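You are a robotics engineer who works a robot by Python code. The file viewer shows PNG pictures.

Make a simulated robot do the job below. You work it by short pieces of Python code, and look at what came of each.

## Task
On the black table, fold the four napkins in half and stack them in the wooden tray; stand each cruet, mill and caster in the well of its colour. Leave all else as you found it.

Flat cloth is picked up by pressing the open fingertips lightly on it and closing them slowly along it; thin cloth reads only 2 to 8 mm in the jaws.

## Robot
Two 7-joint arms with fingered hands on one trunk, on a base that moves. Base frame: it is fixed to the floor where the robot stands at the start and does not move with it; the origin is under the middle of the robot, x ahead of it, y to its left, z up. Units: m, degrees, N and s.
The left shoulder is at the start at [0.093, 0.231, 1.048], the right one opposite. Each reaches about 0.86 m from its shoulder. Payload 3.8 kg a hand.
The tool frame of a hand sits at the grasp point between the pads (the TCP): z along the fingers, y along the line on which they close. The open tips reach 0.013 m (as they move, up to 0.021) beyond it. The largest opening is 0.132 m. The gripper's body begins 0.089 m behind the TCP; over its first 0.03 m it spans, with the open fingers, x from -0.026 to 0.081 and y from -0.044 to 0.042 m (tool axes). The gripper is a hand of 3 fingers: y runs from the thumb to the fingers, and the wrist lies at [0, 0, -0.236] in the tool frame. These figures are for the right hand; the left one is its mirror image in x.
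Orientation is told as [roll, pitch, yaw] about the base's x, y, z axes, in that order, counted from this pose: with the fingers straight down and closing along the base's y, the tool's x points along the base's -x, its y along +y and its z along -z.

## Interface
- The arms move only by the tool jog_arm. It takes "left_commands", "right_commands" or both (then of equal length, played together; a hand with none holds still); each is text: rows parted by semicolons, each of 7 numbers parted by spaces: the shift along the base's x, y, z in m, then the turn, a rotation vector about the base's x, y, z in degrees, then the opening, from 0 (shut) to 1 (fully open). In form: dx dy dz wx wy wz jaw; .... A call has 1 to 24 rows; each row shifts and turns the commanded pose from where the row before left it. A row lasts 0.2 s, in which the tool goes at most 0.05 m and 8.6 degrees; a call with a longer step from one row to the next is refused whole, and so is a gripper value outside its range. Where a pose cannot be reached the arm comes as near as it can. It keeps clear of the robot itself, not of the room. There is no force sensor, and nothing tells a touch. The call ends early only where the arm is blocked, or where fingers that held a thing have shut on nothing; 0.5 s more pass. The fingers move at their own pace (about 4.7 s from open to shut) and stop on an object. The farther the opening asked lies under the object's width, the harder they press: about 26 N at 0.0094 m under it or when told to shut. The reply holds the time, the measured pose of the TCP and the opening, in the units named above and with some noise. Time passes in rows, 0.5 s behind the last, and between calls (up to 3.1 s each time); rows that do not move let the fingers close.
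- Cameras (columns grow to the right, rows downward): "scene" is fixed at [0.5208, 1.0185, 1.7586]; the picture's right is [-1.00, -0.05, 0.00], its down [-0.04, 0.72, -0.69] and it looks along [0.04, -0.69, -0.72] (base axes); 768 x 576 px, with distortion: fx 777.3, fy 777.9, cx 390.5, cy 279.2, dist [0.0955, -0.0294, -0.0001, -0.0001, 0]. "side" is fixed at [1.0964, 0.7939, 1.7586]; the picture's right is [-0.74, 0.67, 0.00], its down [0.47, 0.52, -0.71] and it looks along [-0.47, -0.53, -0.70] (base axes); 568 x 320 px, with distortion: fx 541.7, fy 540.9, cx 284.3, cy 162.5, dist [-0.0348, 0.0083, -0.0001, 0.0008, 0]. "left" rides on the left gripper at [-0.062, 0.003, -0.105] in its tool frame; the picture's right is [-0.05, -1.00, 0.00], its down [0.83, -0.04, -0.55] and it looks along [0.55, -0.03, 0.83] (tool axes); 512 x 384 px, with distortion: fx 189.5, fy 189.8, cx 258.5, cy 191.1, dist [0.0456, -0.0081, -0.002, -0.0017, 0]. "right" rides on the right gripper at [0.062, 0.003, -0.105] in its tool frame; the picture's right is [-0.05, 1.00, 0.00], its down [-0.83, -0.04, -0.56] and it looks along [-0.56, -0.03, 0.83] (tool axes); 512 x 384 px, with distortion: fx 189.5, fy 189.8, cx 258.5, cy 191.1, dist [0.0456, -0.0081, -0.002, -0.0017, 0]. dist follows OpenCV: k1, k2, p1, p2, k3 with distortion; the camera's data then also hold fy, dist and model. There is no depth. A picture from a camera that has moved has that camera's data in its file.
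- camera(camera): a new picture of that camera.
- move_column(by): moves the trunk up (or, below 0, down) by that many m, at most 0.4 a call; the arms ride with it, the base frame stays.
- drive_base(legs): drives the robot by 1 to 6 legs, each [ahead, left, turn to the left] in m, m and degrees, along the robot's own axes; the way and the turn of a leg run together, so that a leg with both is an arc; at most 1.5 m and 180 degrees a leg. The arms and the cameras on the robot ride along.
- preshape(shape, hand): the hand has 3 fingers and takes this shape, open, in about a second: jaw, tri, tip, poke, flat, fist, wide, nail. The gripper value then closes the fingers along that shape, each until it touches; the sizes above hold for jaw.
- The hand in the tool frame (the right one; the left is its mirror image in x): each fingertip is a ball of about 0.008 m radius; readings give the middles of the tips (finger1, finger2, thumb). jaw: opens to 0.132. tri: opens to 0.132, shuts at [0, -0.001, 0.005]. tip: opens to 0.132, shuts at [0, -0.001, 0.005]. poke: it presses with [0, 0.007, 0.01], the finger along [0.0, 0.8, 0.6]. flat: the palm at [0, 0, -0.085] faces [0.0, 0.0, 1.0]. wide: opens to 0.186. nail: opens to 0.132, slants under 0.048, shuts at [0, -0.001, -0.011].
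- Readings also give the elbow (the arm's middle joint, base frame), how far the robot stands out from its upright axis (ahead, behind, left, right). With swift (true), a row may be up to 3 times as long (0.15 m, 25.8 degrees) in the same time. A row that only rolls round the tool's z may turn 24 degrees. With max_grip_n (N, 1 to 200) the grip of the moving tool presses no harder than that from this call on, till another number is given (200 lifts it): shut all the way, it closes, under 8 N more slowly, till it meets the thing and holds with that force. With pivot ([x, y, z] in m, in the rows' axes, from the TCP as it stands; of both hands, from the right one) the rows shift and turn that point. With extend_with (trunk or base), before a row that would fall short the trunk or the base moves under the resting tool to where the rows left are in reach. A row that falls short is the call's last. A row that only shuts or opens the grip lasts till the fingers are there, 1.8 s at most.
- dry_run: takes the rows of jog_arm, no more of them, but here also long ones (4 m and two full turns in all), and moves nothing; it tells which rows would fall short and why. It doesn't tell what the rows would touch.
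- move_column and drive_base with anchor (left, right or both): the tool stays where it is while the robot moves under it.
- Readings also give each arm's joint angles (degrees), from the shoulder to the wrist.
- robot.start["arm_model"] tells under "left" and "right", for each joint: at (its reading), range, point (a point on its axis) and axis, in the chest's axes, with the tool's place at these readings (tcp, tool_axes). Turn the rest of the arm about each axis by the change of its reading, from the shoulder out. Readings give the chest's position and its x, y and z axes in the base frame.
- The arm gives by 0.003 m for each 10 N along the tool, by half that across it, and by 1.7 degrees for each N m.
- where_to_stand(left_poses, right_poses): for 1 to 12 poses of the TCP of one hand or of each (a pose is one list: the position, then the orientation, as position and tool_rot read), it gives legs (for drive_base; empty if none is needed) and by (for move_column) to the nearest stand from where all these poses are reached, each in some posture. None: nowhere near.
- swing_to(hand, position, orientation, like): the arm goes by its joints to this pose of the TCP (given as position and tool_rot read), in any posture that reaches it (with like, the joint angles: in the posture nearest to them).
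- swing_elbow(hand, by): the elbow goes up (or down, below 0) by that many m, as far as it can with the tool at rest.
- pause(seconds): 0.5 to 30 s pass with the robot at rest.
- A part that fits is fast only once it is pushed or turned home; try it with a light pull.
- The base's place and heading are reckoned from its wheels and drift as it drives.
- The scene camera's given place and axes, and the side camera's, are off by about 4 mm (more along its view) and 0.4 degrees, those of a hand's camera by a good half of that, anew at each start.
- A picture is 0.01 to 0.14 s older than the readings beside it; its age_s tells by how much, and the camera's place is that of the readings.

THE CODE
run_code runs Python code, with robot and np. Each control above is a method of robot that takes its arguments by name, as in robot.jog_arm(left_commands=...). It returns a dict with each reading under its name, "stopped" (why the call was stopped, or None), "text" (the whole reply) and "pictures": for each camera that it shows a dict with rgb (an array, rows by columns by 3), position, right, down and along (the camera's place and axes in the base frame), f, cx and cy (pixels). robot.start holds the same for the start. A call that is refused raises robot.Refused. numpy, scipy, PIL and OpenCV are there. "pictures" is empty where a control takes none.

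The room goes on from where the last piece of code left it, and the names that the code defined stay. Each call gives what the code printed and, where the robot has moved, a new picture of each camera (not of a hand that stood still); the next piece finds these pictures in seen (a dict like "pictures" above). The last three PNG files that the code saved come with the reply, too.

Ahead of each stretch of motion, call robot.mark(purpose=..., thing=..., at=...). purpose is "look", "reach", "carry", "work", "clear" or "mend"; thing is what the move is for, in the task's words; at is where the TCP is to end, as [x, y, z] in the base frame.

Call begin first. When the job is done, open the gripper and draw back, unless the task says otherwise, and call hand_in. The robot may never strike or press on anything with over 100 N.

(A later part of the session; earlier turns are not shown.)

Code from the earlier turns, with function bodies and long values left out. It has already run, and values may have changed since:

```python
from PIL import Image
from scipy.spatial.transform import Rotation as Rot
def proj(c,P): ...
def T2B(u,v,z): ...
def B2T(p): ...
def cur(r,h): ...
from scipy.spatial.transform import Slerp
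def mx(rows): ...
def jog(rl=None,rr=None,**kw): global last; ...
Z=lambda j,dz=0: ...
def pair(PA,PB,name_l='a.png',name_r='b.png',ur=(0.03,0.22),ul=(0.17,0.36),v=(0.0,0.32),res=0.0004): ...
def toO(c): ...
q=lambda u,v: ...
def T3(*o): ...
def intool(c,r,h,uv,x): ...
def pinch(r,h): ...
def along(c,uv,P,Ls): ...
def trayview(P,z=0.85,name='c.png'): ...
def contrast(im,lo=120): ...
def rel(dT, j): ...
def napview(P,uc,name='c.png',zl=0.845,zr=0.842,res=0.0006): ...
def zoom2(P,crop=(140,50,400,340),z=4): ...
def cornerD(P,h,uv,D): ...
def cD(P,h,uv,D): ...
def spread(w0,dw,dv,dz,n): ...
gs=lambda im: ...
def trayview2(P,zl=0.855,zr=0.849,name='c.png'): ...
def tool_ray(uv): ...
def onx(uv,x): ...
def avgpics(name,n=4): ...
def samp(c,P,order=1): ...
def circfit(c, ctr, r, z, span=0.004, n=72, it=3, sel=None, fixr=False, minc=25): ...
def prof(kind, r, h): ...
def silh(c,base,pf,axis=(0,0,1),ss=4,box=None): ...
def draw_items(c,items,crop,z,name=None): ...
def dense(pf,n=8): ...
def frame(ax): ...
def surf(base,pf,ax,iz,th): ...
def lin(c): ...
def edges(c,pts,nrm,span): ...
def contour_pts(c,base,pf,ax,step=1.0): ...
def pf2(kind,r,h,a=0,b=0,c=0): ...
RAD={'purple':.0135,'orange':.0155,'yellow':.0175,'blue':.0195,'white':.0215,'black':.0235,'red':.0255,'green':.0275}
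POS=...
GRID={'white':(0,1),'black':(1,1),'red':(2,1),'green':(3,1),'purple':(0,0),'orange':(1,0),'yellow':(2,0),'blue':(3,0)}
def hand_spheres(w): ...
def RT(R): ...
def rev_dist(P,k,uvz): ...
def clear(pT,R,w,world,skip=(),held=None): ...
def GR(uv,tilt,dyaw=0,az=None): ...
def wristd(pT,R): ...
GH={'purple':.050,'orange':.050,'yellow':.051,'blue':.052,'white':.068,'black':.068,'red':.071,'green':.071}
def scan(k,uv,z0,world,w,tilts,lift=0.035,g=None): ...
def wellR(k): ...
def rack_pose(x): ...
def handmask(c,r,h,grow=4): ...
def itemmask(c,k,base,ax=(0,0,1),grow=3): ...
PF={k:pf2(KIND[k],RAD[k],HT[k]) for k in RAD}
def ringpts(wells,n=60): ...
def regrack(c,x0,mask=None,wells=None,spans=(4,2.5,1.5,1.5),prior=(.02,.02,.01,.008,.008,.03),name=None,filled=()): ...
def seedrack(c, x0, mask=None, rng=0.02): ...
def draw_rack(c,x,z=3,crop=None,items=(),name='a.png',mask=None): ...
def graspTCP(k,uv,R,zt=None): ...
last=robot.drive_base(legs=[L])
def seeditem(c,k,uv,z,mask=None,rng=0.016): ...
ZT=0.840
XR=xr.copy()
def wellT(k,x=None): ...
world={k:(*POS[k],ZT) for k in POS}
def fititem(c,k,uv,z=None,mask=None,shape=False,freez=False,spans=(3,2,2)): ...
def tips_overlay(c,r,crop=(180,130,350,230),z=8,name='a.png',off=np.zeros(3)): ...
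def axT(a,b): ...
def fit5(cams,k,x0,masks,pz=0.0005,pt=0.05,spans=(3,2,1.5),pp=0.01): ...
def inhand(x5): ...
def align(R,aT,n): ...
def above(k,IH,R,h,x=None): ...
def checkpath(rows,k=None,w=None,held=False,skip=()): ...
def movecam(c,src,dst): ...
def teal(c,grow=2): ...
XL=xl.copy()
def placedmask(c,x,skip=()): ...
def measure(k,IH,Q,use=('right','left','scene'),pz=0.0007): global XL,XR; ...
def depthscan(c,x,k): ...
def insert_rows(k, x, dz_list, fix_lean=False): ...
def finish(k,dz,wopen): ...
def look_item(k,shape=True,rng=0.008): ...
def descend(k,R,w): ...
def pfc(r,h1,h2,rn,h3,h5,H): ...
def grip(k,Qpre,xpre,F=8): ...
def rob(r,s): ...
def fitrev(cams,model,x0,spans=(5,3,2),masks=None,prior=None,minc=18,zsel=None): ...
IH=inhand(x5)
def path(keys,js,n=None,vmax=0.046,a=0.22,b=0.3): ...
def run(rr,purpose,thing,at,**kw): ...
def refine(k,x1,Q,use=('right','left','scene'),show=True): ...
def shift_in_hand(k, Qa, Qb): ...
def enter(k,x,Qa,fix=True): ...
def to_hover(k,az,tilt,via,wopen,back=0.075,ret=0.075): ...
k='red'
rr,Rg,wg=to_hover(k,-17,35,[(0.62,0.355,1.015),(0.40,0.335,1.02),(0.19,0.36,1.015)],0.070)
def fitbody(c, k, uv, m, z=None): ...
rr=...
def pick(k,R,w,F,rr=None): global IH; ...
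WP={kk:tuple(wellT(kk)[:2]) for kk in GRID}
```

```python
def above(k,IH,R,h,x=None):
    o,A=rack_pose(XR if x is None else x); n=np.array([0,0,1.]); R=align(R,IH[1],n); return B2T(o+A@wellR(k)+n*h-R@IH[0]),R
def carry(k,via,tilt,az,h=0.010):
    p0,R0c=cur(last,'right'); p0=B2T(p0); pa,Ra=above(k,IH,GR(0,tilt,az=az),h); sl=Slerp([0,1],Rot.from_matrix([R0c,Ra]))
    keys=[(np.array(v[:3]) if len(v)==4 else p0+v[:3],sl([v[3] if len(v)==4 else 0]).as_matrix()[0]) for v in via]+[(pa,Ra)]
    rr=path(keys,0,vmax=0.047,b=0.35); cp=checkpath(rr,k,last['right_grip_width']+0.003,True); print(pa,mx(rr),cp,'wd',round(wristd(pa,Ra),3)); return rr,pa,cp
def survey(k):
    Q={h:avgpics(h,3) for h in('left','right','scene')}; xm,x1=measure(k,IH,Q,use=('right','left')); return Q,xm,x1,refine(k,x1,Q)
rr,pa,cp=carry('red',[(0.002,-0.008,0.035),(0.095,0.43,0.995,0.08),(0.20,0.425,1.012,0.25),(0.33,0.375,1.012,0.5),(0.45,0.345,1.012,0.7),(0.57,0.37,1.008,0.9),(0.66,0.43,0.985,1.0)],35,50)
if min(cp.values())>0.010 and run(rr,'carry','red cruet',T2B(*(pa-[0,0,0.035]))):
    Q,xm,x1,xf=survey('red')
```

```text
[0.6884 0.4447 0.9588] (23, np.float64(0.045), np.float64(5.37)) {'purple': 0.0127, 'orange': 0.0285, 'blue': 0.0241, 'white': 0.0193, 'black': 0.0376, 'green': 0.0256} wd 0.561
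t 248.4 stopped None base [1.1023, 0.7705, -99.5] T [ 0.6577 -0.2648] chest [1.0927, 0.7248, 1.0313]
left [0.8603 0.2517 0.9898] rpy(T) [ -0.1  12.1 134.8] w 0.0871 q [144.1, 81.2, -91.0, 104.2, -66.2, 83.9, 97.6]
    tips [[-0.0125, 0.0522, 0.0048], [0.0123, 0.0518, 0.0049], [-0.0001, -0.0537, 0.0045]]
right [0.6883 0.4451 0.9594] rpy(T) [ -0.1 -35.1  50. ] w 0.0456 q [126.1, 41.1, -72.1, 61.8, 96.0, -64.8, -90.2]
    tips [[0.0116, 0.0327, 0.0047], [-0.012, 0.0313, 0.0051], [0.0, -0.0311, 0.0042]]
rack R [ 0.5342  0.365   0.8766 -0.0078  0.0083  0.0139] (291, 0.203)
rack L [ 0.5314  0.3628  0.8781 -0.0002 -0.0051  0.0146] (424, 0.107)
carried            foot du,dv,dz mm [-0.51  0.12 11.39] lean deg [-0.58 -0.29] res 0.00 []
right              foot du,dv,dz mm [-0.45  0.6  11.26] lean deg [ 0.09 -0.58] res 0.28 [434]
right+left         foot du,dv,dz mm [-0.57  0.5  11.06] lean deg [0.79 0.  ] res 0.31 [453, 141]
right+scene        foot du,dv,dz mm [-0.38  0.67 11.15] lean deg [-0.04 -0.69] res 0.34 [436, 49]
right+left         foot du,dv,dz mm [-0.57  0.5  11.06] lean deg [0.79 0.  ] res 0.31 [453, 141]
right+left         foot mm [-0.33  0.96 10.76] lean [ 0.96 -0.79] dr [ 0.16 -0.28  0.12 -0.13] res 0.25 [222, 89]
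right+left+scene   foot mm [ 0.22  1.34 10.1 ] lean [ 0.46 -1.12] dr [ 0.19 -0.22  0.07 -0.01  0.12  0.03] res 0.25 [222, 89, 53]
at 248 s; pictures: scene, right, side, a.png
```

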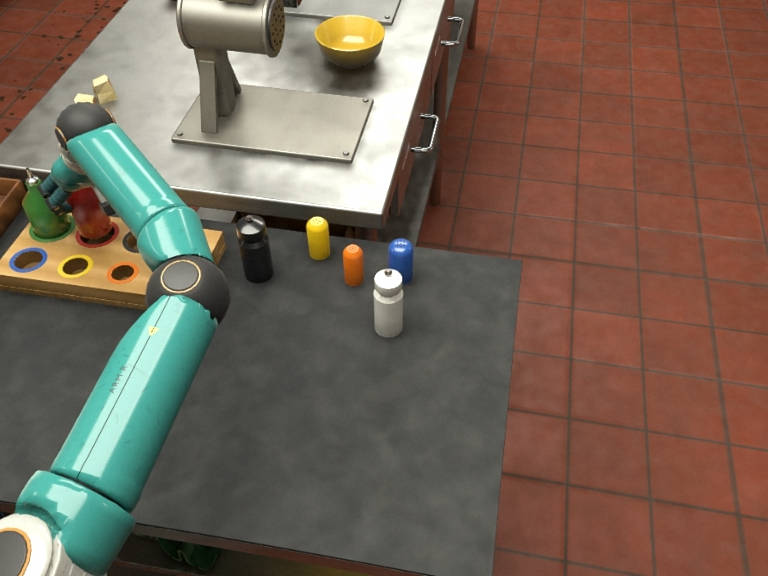

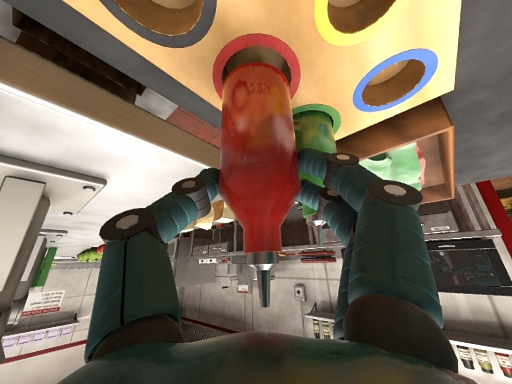

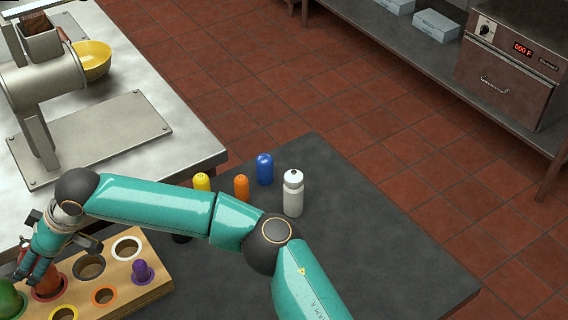

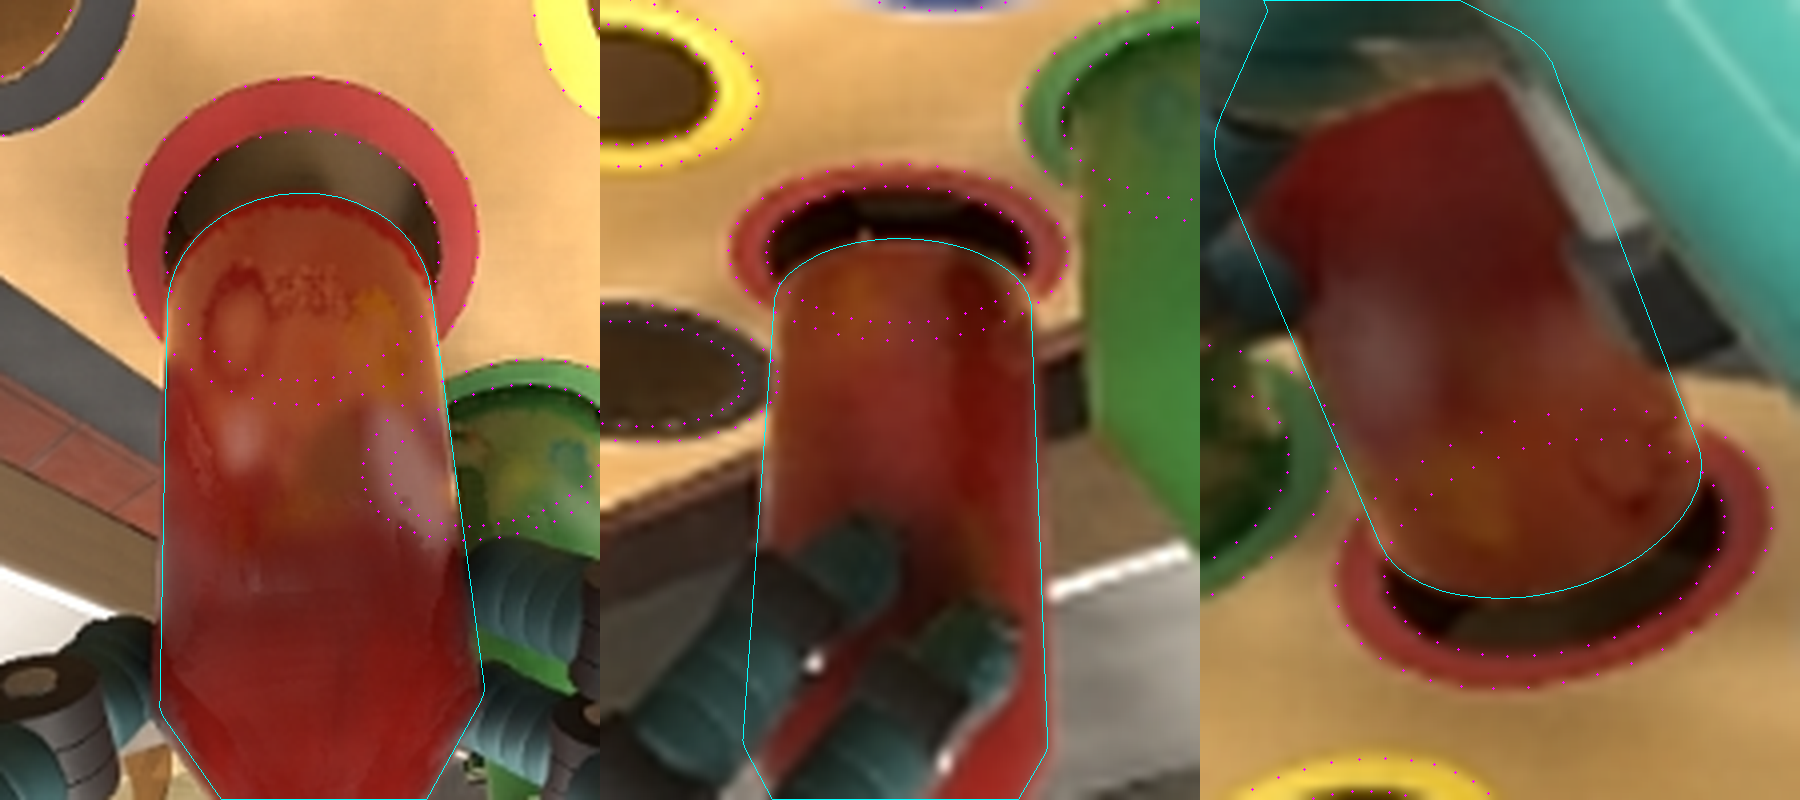

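```python
xa=(xm+xf)/2
ok=enter('red',xa,Q['right'],fix=False)
if ok:
    finish('red',-0.0163,0.060)
    k='black'; rr,Rg,wg=to_hover(k,3,26,[(0.55,0.375,1.005)],0.060,back=0.07,ret=0.08)
```

```text
t 249.9 stopped None base [1.1023, 0.7705, -99.5] T [ 0.6577 -0.2648] chest [1.0927, 0.7247, 1.0311]
left [0.8602 0.2517 0.99  ] rpy(T) [ -0.1  12.1 134.8] w 0.0871 q [144.2, 81.1, -91.0, 104.2, -66.2, 84.0, 97.7]
    tips [[-0.0125, 0.0522, 0.0048], [0.0123, 0.0518, 0.0049], [-0.0001, -0.0537, 0.0045]]
right [0.6882 0.444  0.9397] rpy(T) [ -0.2 -35.2  50.1] w 0.0456 q [124.1, 41.5, -72.3, 63.8, 94.6, -63.0, -89.2]
    tips [[0.0116, 0.0327, 0.0047], [-0.012, 0.0313, 0.0051], [0.0, -0.0311, 0.0042]]
lag mm [-0.2 -0.1 -0.1] shift px [ 0.06 -0.02] 0.974
t 251.0 stopped None base [1.1022, 0.7705, -99.5] T [ 0.6576 -0.2647] chest [1.0927, 0.725, 1.0312]
left [0.8601 0.2514 0.9901] rpy(T) [ -0.2  12.1 134.8] w 0.0871 q [144.1, 81.2, -91.0, 104.2, -66.2, 83.9, 97.7]
    tips [[-0.0125, 0.0522, 0.0048], [0.0123, 0.0518, 0.0049], [-0.0001, -0.0537, 0.0045]]
right [0.6882 0.4441 0.9258] rpy(T) [ -0.1 -35.4  50. ] w 0.0456 q [122.6, 41.7, -72.4, 64.8, 93.5, -61.7, -88.7]
    tips [[0.0116, 0.0327, 0.0047], [-0.0124, 0.0296, 0.0055], [0.0, -0.0311, 0.0042]]
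set down [0.6882 0.4441 0.9258]
t 252.1 stopped None base [1.1023, 0.7705, -99.5] T [ 0.6577 -0.2648] chest [1.0928, 0.7249, 1.0311]
left [0.8602 0.2515 0.9901] rpy(T) [ -0.1  12.1 134.8] w 0.0871 q [144.2, 81.2, -91.0, 104.2, -66.2, 84.0, 97.7]
    tips [[-0.0125, 0.0522, 0.0048], [0.0123, 0.0518, 0.0049], [-0.0001, -0.0537, 0.0045]]
right [0.6882 0.4438 0.923 ] rpy(T) [ -0.2 -35.2  50.1] w 0.059 q [122.5, 41.6, -72.5, 64.9, 93.4, -61.6, -88.7]
    tips [[0.0118, 0.0383, 0.004], [-0.0121, 0.0368, 0.0048], [0.0001, -0.0385, 0.0037]]
[0.4107 0.4057 0.975 ] (15, np.float64(0.0339), np.float64(8.18)) {'black': 0.0277, 'red': 0.0056, 'green': 0.0164} wd 0.49452741738443695
at 252 s; pictures: scene, right, side, b.png
```

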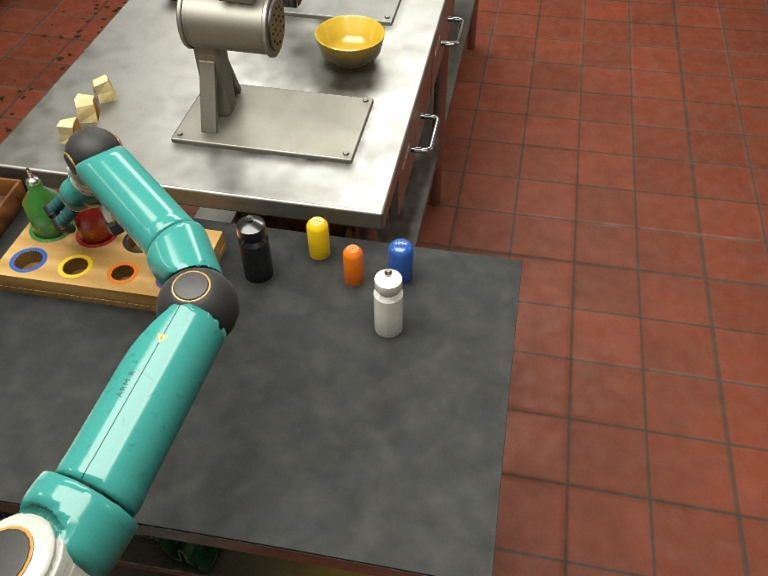

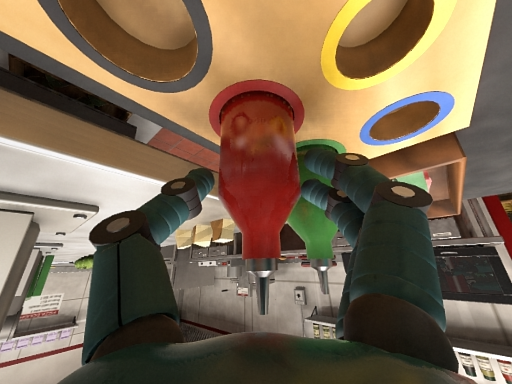

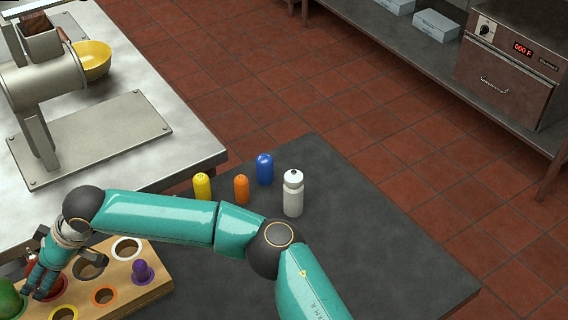

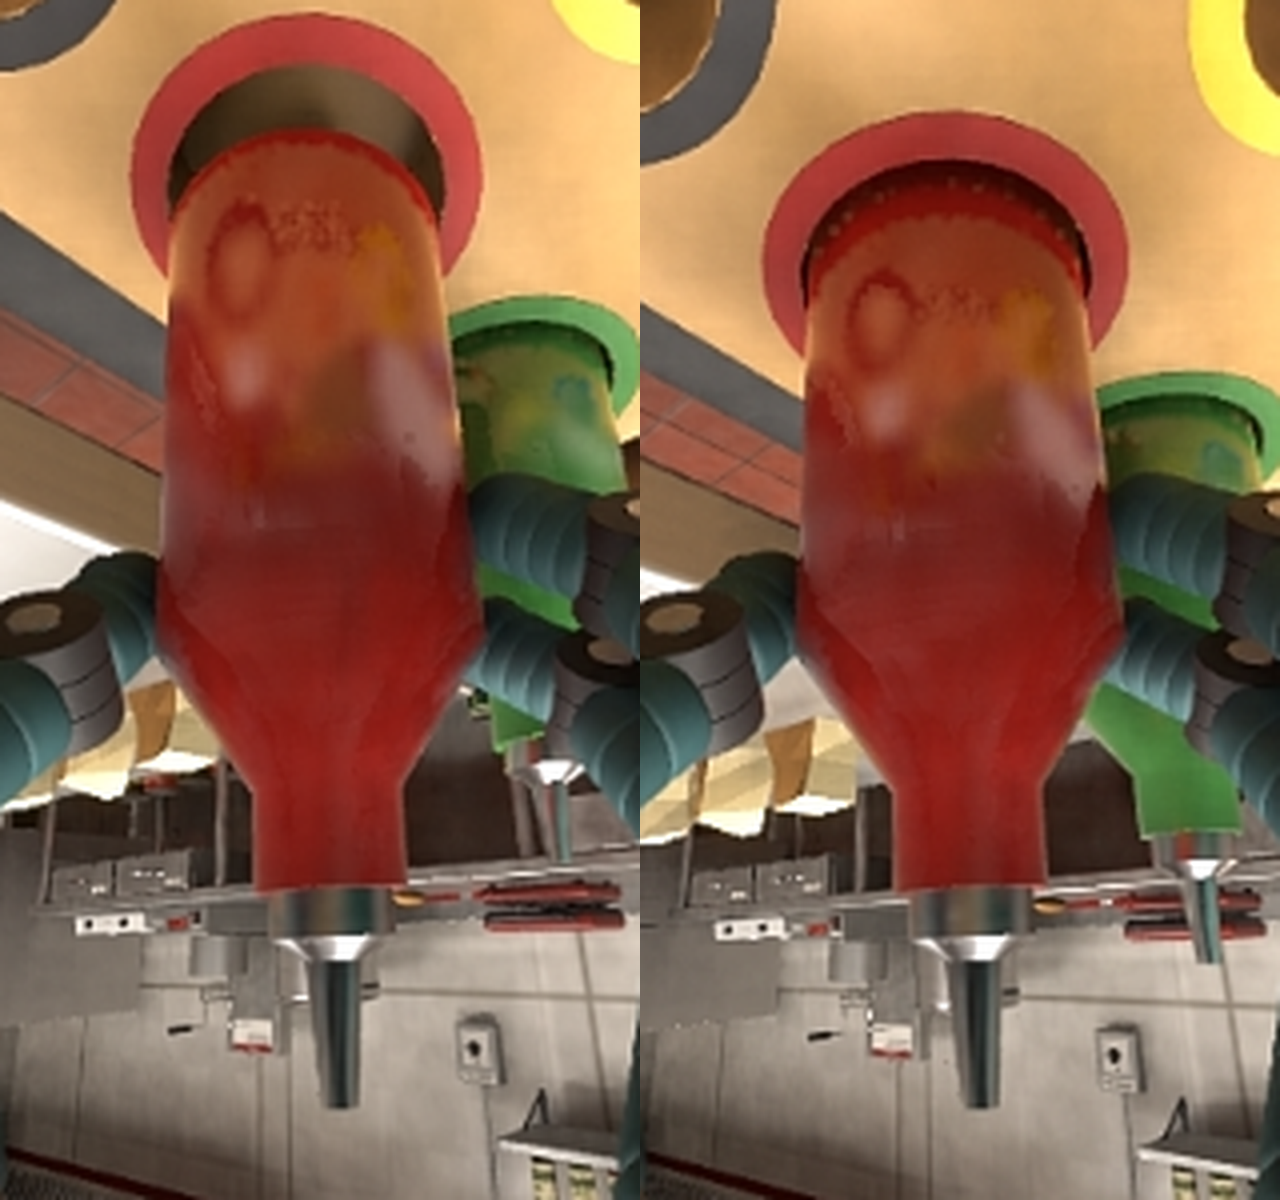

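```python
def pfm(r,h1,h2,rn,h3,h4,H): return [(r-0.001,0),(r,0.001),(r,h1),(rn,h2),(r*.97,h3),(r*.97,h4),(0.004,H-0.008),(0.004,H)]
def hover_mill(k):
    Qh=avgpics('right',3); mh=handmask(Qh,last,'right',2); uv=seeditem(Qh,k,POS[k],ZT,mh,0.008); r=RAD[k]
    y=fitrev([Qh],lambda y:[(T2B(*y[:3]),pfm(r,*y[3:]),(0,0,1))],[*uv,0.839,0.080,0.088,r*.72,0.099,0.108,0.124],spans=(4,3,2,2),masks=[mh],prior=[.01,.01,.002]+[.003]*6,minc=14); print(np.round(y,4),fitrev.res)
    PF[k]=pfm(r,*y[3:]); draw_items(Qh,[(T2B(*y[:3]),PF[k])],(140,30,380,335),4,'a.png')
    POS[k]=tuple(y[:2]); world[k]=(*y[:2],ZT)
if run(rr,'reach','black mill',T2B(*graspTCP(k,POS[k],Rg))):
    hover_mill('black'); rr=descend(k,Rg,wg)
```

```text
t 255.7 stopped None base [1.1023, 0.7705, -99.5] T [ 0.6577 -0.2648] chest [1.0927, 0.7246, 1.0295]
left [0.8602 0.2515 0.9901] rpy(T) [ -0.1  12.1 134.8] w 0.0871 q [145.0, 81.2, -91.6, 104.1, -65.9, 84.0, 97.5]
    tips [[-0.0125, 0.0522, 0.0048], [0.0123, 0.0518, 0.0049], [-0.0001, -0.0537, 0.0045]]
right [0.4113 0.4054 0.9749] rpy(T) [  0.  -25.7   3.4] w 0.0636 q [129.4, 72.7, -79.7, 85.5, 89.5, -79.0, -50.1]
    tips [[0.0128, 0.0401, 0.0053], [-0.0116, 0.0403, 0.0048], [0.0008, -0.0411, 0.0039]]
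[0.4136 0.4392 0.8377 0.0781 0.0883 0.0175 0.1007 0.1086 0.1216] 0.2025517375675912
{'black': 0.0093}
at 256 s; pictures: scene, right, side, a.png
```

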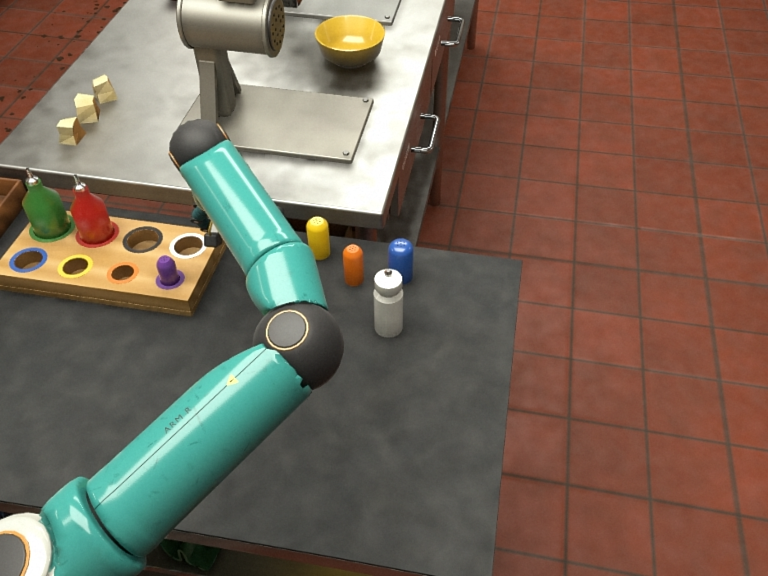

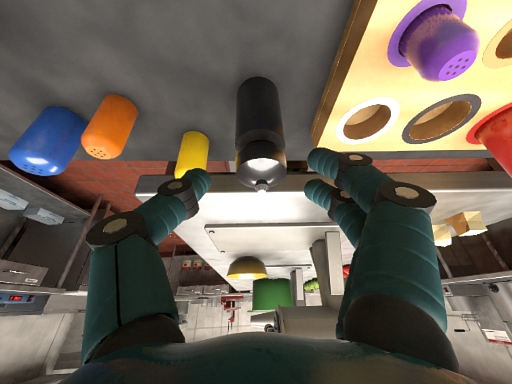

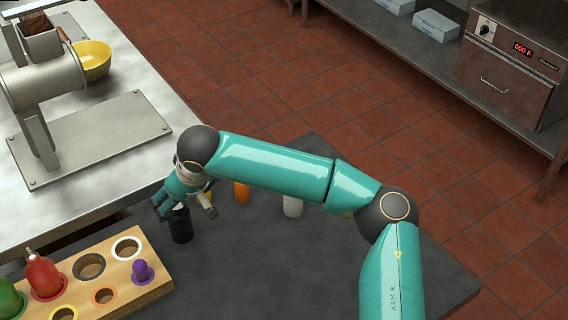

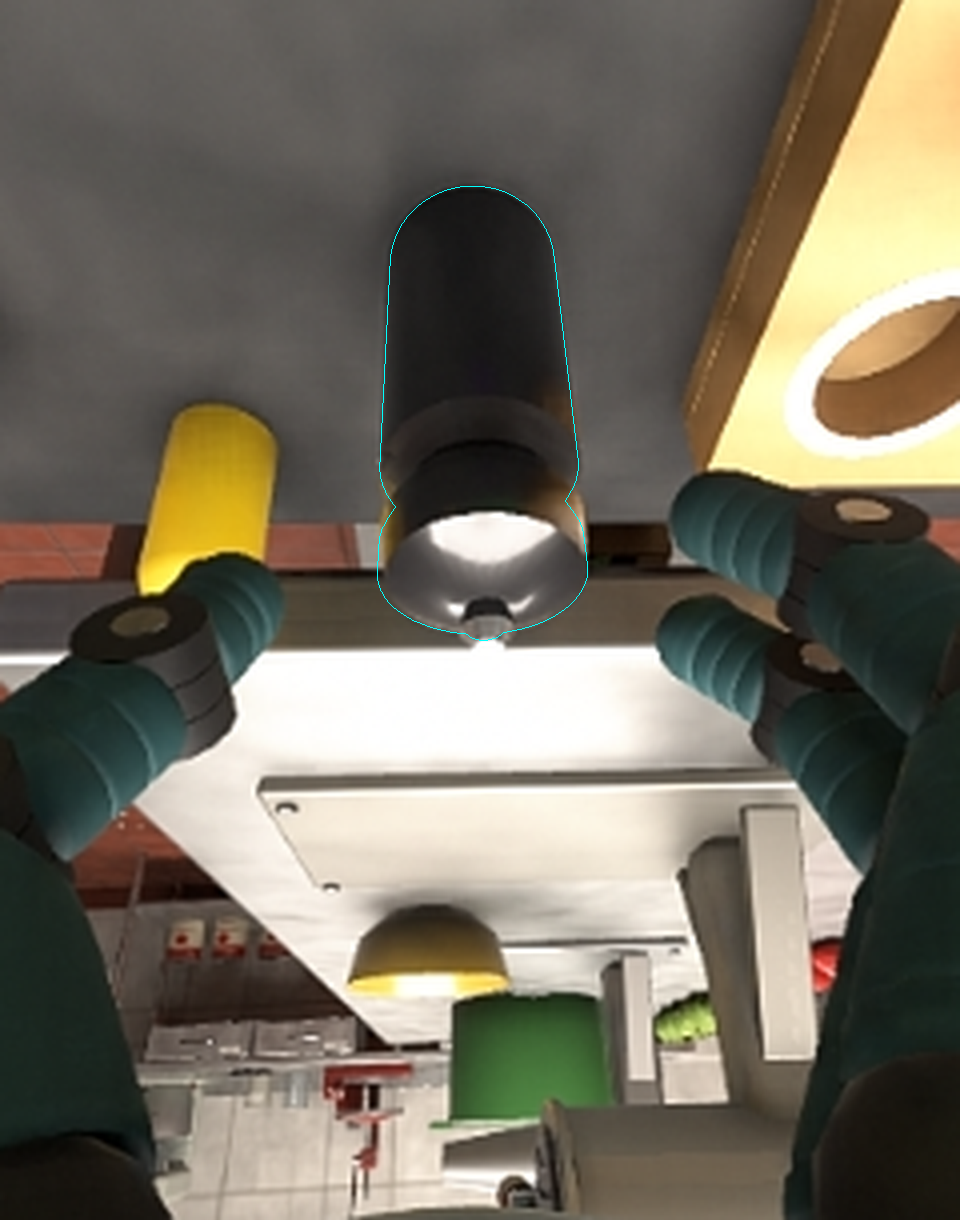

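```python
GH['black']=GH['white']=0.064
x5=pick('black',Rg,wg,10)
if x5 is not None:
    ZP=last['right_position'][2]
    WP={kk:tuple(wellT(kk)[:2]) for kk in GRID}
    print('        '+' '.join('%4d '%a for a in range(-50,61,10))); scan('black',WP['black'],0.8515,world,2*RAD['black']+0.008,(26,))
    rr,pa,cp=carry('black',[(0.002,0.0,0.035),(0.46,0.44,0.972,0.25),(0.55,0.445,0.972,0.85)],26,48)
```

```text
{'black': 0.0091}
t 257.2 stopped None base [1.1023, 0.7705, -99.5] T [ 0.6577 -0.2648] chest [1.0927, 0.7246, 1.0293]
left [0.8601 0.2515 0.9902] rpy(T) [ -0.2  12.1 134.8] w 0.0871 q [145.1, 81.2, -91.6, 104.0, -65.8, 84.0, 97.5]
    tips [[-0.0125, 0.0522, 0.0048], [0.0123, 0.0518, 0.0049], [-0.0001, -0.0537, 0.0045]]
right [0.4125 0.4377 0.9081] rpy(T) [  0.  -26.    2.9] w 0.0636 q [123.6, 68.7, -82.6, 81.0, 86.3, -70.9, -50.4]
    tips [[0.0128, 0.0401, 0.0053], [-0.0116, 0.0403, 0.0048], [0.0008, -0.0411, 0.0039]]
seen [0.4144 0.4375 0.8389] axis in tool frame [0.0019 0.0019 0.0036] 0.31
t 258.9 stopped None base [1.1023, 0.7705, -99.5] T [ 0.6577 -0.2648] chest [1.0927, 0.7246, 1.0293]
left [0.8602 0.2515 0.9901] rpy(T) [ -0.1  12.1 134.8] w 0.0871 q [145.0, 81.2, -91.6, 104.0, -65.8, 84.0, 97.5]
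    tips [[-0.0125, 0.0522, 0.0048], [0.0123, 0.0518, 0.0049], [-0.0001, -0.0537, 0.0045]]
right [0.4123 0.4377 0.9084] rpy(T) [  0.1 -26.1   2.9] w 0.0413 q [123.6, 68.7, -82.5, 81.0, 86.3, -70.9, -50.4]
    tips [[0.0115, 0.0303, 0.0049], [-0.0119, 0.0279, 0.0049], [0.0003, -0.0291, 0.0035]]
pre  [0.4143 0.4375 0.8387 0.0042 0.0042] 
post [0.4121 0.438  0.8383 0.022  0.    ] 0.24
         -50   -40   -30   -20   -10     0    10    20    30    40    50    60 
   t 26    0*   -3    -5    -5    -2     1     1     3     7    11    16    21 
[0.6103 0.4448 0.9554] (12, np.float64(0.0286), np.float64(8.11)) {'red': 0.0262} wd 0.573
at 259 s; pictures: scene, right, side, a.png
```

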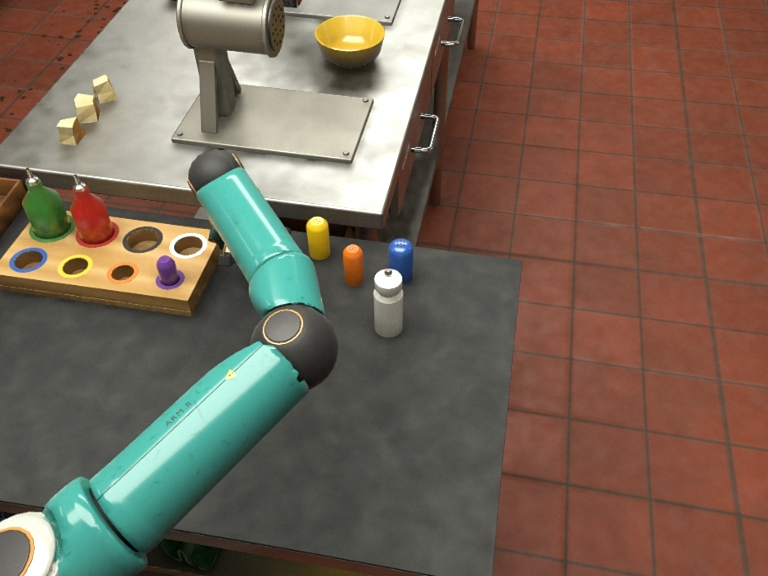

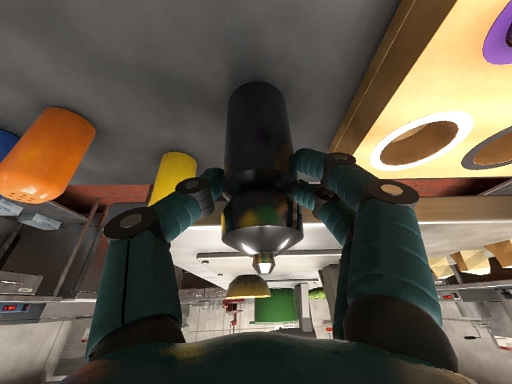

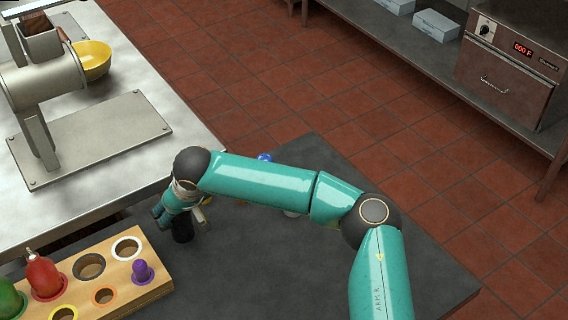

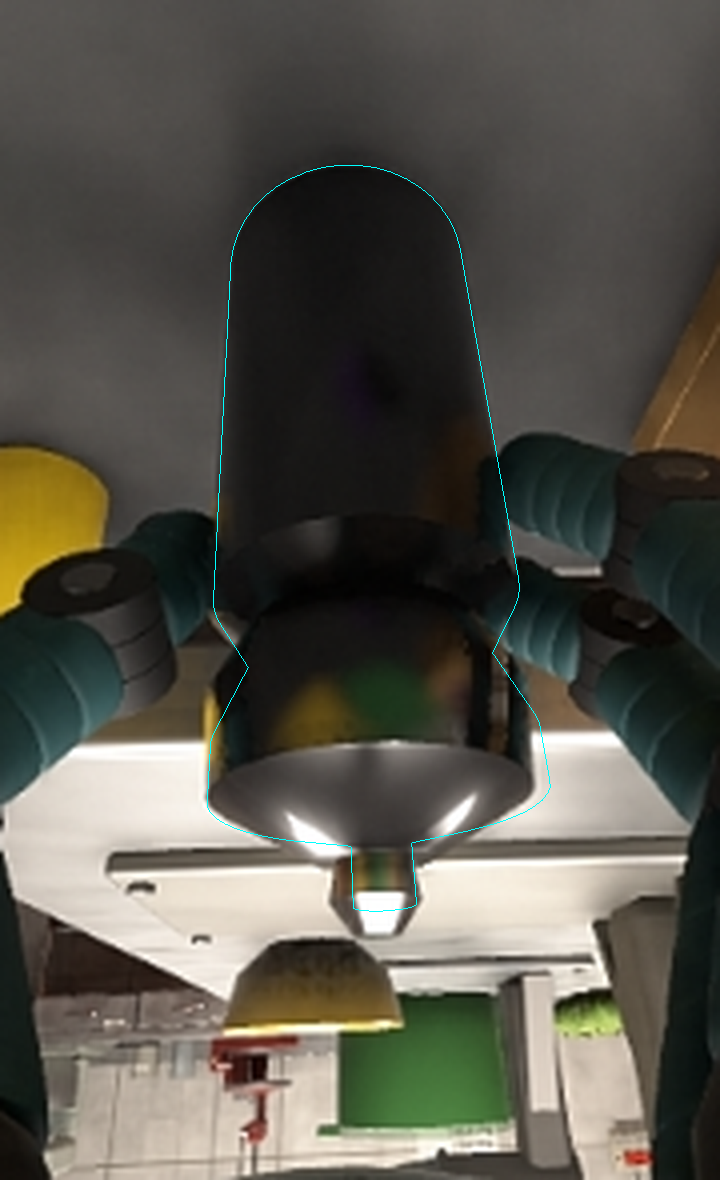

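```python
def pfm(r,h1,h2,rn,h3,h4,rh,h5,H): return [(r-0.001,0),(r,0.001),(r,h1),(rn,h2),(rh,h3),(rh,h4),(0.006,h5),(0.004,h5+0.001),(0.0055,H-0.005),(0.003,H)]
c=avgpics('right',3); m=handmask(c,last,'right',1); r=RAD['black']
y=fitrev([c],lambda y:[(T2B(*y[:3]),pfm(r,*y[5:]),axT(y[3],y[4]))],[0.4125,0.438,0.8383,0.005,0.004,0.076,0.084,0.0175,0.096,0.106,0.0222,0.117,0.127],spans=(5,3,2,2),masks=[m],prior=[.01,.01,.0005,.03,.004]+[.003]*8,minc=14); print(np.round(y,4),fitrev.res)
PF['black']=pfm(r,*y[5:]); MILL=y[5:]
draw_items(c,[(T2B(*y[:3]),PF['black'],axT(*y[3:5]))],(170,40,350,335),4,'b.png')
x5=y[:5].copy(); x5[3:]-=[0.0042,0.0042]; IH=inhand(x5)
rr,pa,cp=carry('black',[(0.002,0.0,0.035),(0.46,0.44,0.972,0.25),(0.55,0.445,0.972,0.85)],26,48)
if abs(x5[3:]).max()<0.03 and min(cp.values())>0.010 and run(rr,'carry','black mill',T2B(*(pa-[0,0,0.035]))):
    Q,xm,x1,xf=survey('black')
```

```text
[0.4124 0.4379 0.8385 0.0118 0.0032 0.0789 0.0825 0.019  0.0956 0.1077 0.022  0.1171 0.1254] 0.12063299633938918
[0.6106 0.4444 0.9553] (12, np.float64(0.0287), np.float64(8.12)) {'red': 0.0259} wd 0.571
t 261.9 stopped None base [1.1023, 0.7705, -99.5] T [ 0.6577 -0.2648] chest [1.0927, 0.7246, 1.0298]
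left [0.8601 0.2516 0.9901] rpy(T) [ -0.1  12.1 134.8] w 0.0871 q [145.0, 81.2, -91.7, 104.1, -65.9, 83.9, 97.5]
    tips [[-0.0125, 0.0522, 0.0048], [0.0123, 0.0518, 0.0049], [-0.0001, -0.0537, 0.0045]]
right [0.6111 0.4449 0.9554] rpy(T) [  0.2 -26.1  47.8] w 0.0413 q [127.4, 45.4, -73.7, 58.1, 99.8, -75.1, -95.6]
    tips [[0.0115, 0.0303, 0.0049], [-0.0119, 0.0279, 0.0049], [0.0003, -0.0291, 0.0035]]
rack R [ 0.5336  0.3654  0.8761 -0.0072  0.0093  0.0134] (425, 0.23)
rack L [ 0.5314  0.3627  0.8785 -0.0001 -0.0052  0.0146] (364, 0.097)
carried            foot du,dv,dz mm [ 0.7   0.46 10.67] lean deg [-0.33 -0.69] res 0.00 []
right              foot du,dv,dz mm [ 1.57  0.86 11.21] lean deg [-1.59 -1.92] res 0.26 [338]
right+left         foot du,dv,dz mm [ 1.5   0.86 11.  ] lean deg [-1.04 -1.37] res 0.30 [351, 110]
right+scene        foot du,dv,dz mm [ 1.59  0.84 11.24] lean deg [-1.63 -1.94] res 0.25 [341, 49]
right+left         foot du,dv,dz mm [ 1.5   0.86 11.  ] lean deg [-1.04 -1.37] res 0.30 [351, 110]
right+left         foot mm [ 2.23  1.51 10.37] lean [-2.82 -3.25] dr [-0.01  0.13 -0.06 -0.32] res 0.14 [155, 48]
right+left+scene   foot mm [ 2.25  1.46 10.33] lean [-2.75 -3.08] dr [-0.01  0.16 -0.08 -0.41  0.07  0.03] res 0.17 [155, 46, 48]
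at 262 s; pictures: scene, right, side, b.png, a.png
```

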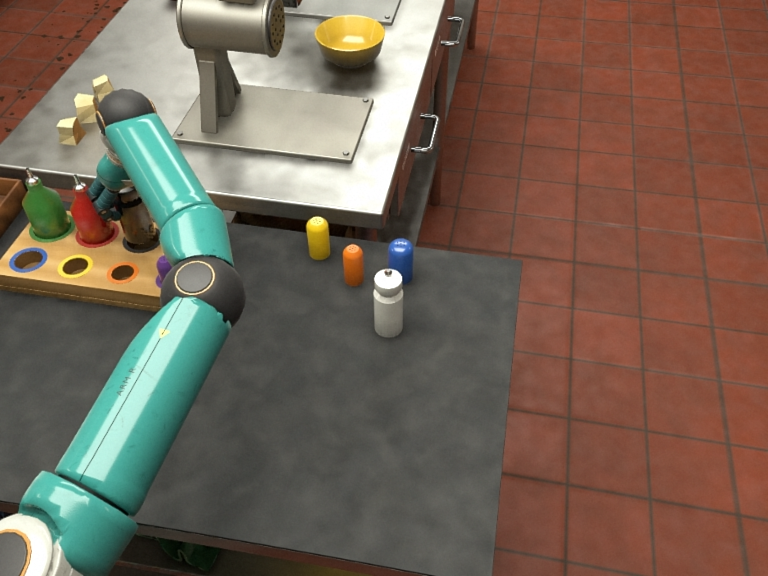

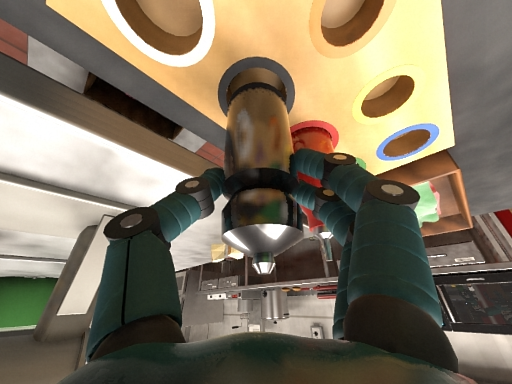

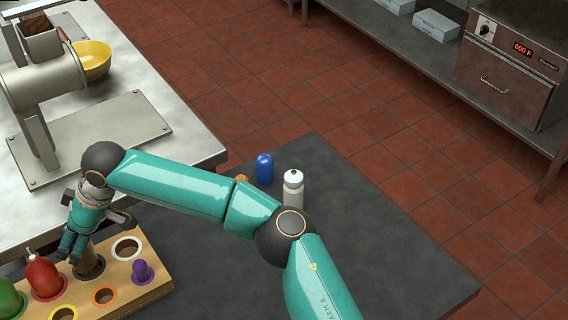

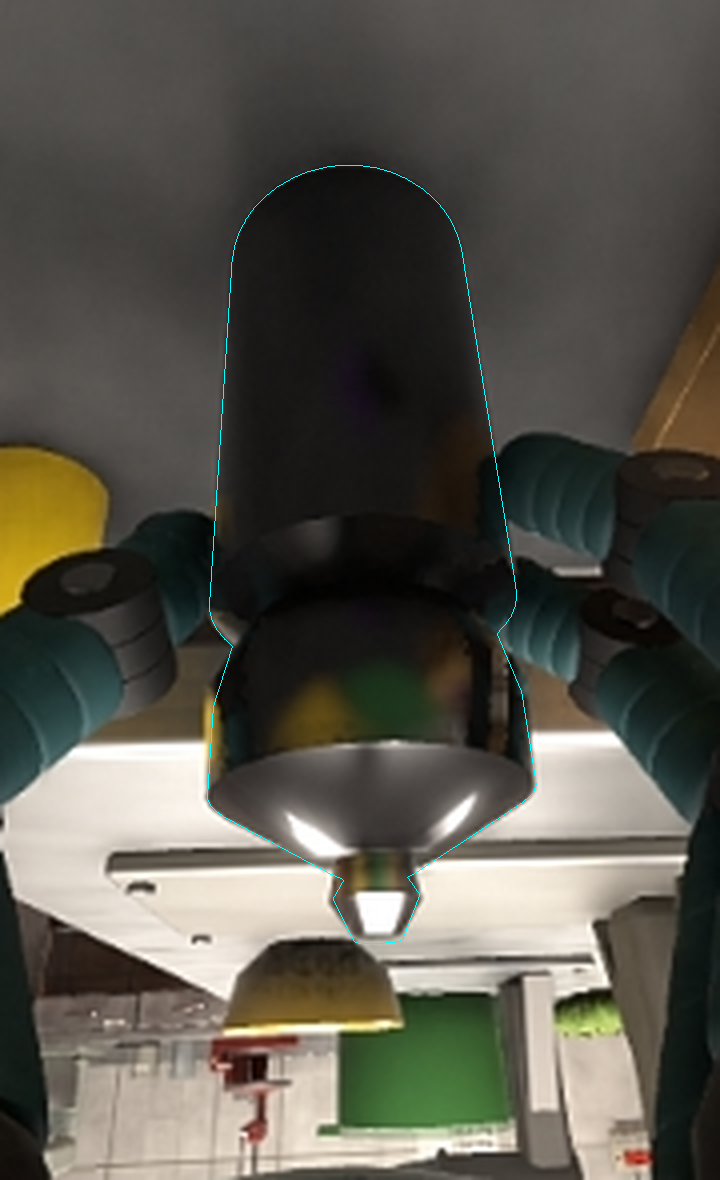

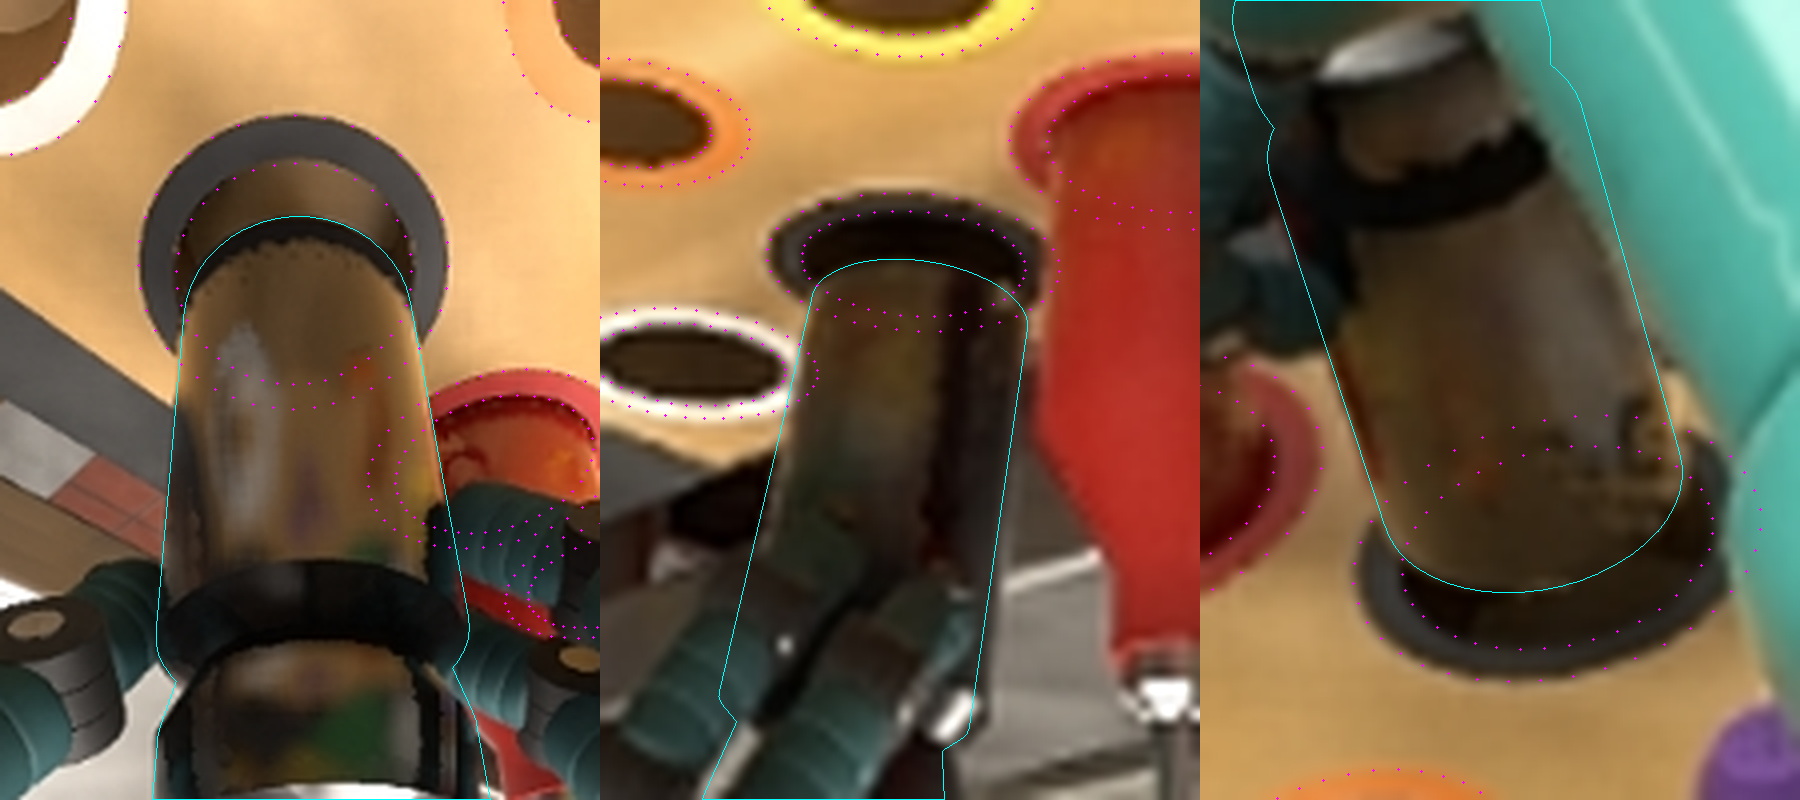

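```python
ref=rack_pose(XR); CL=movecam(avgpics('left',8),rack_pose(XL),ref); CR=avgpics('right',6)
def bright(c,g=0.55):
    d=dict(c); d['rgb']=(255*(c['rgb']/255.)**g).astype('u1'); d.pop('_lin',None); return d
def hyp(du,dv,dz,lu,lv,k='black'): return (ref[0]+ref[1]@(wellR(k)+np.array([du,dv,dz])/1000),PF[k],ref[1]@np.array([np.radians(lu),np.radians(lv),1]))
uv=proj(CL,hyp(0,0,10,0,0)[0])[0].round().astype(int); crop=(uv[0]-22,uv[1]-14,uv[0]+20,uv[1]+40)
Image.fromarray(np.hstack([draw_items(bright(CL),it,crop,14) for it in([],[hyp(0.7,0.46,10.7,-0.3,-0.7)],[hyp(2.0,1.3,10.6,-1,-1.3)])])).save('a.png')
uv=proj(CR,hyp(0,0,10,0,0)[0])[0].round().astype(int); crop=(uv[0]-42,uv[1]-50,uv[0]+42,uv[1]+40)
Image.fromarray(np.hstack([draw_items(bright(CR),it,crop,7) for it in([],[hyp(0.7,0.46,10.7,-0.3,-0.7)],[hyp(2.0,1.3,10.6,-1,-1.3)])])).save('b.png')
```

```text
at 262 s; pictures: a.png, b.png
```

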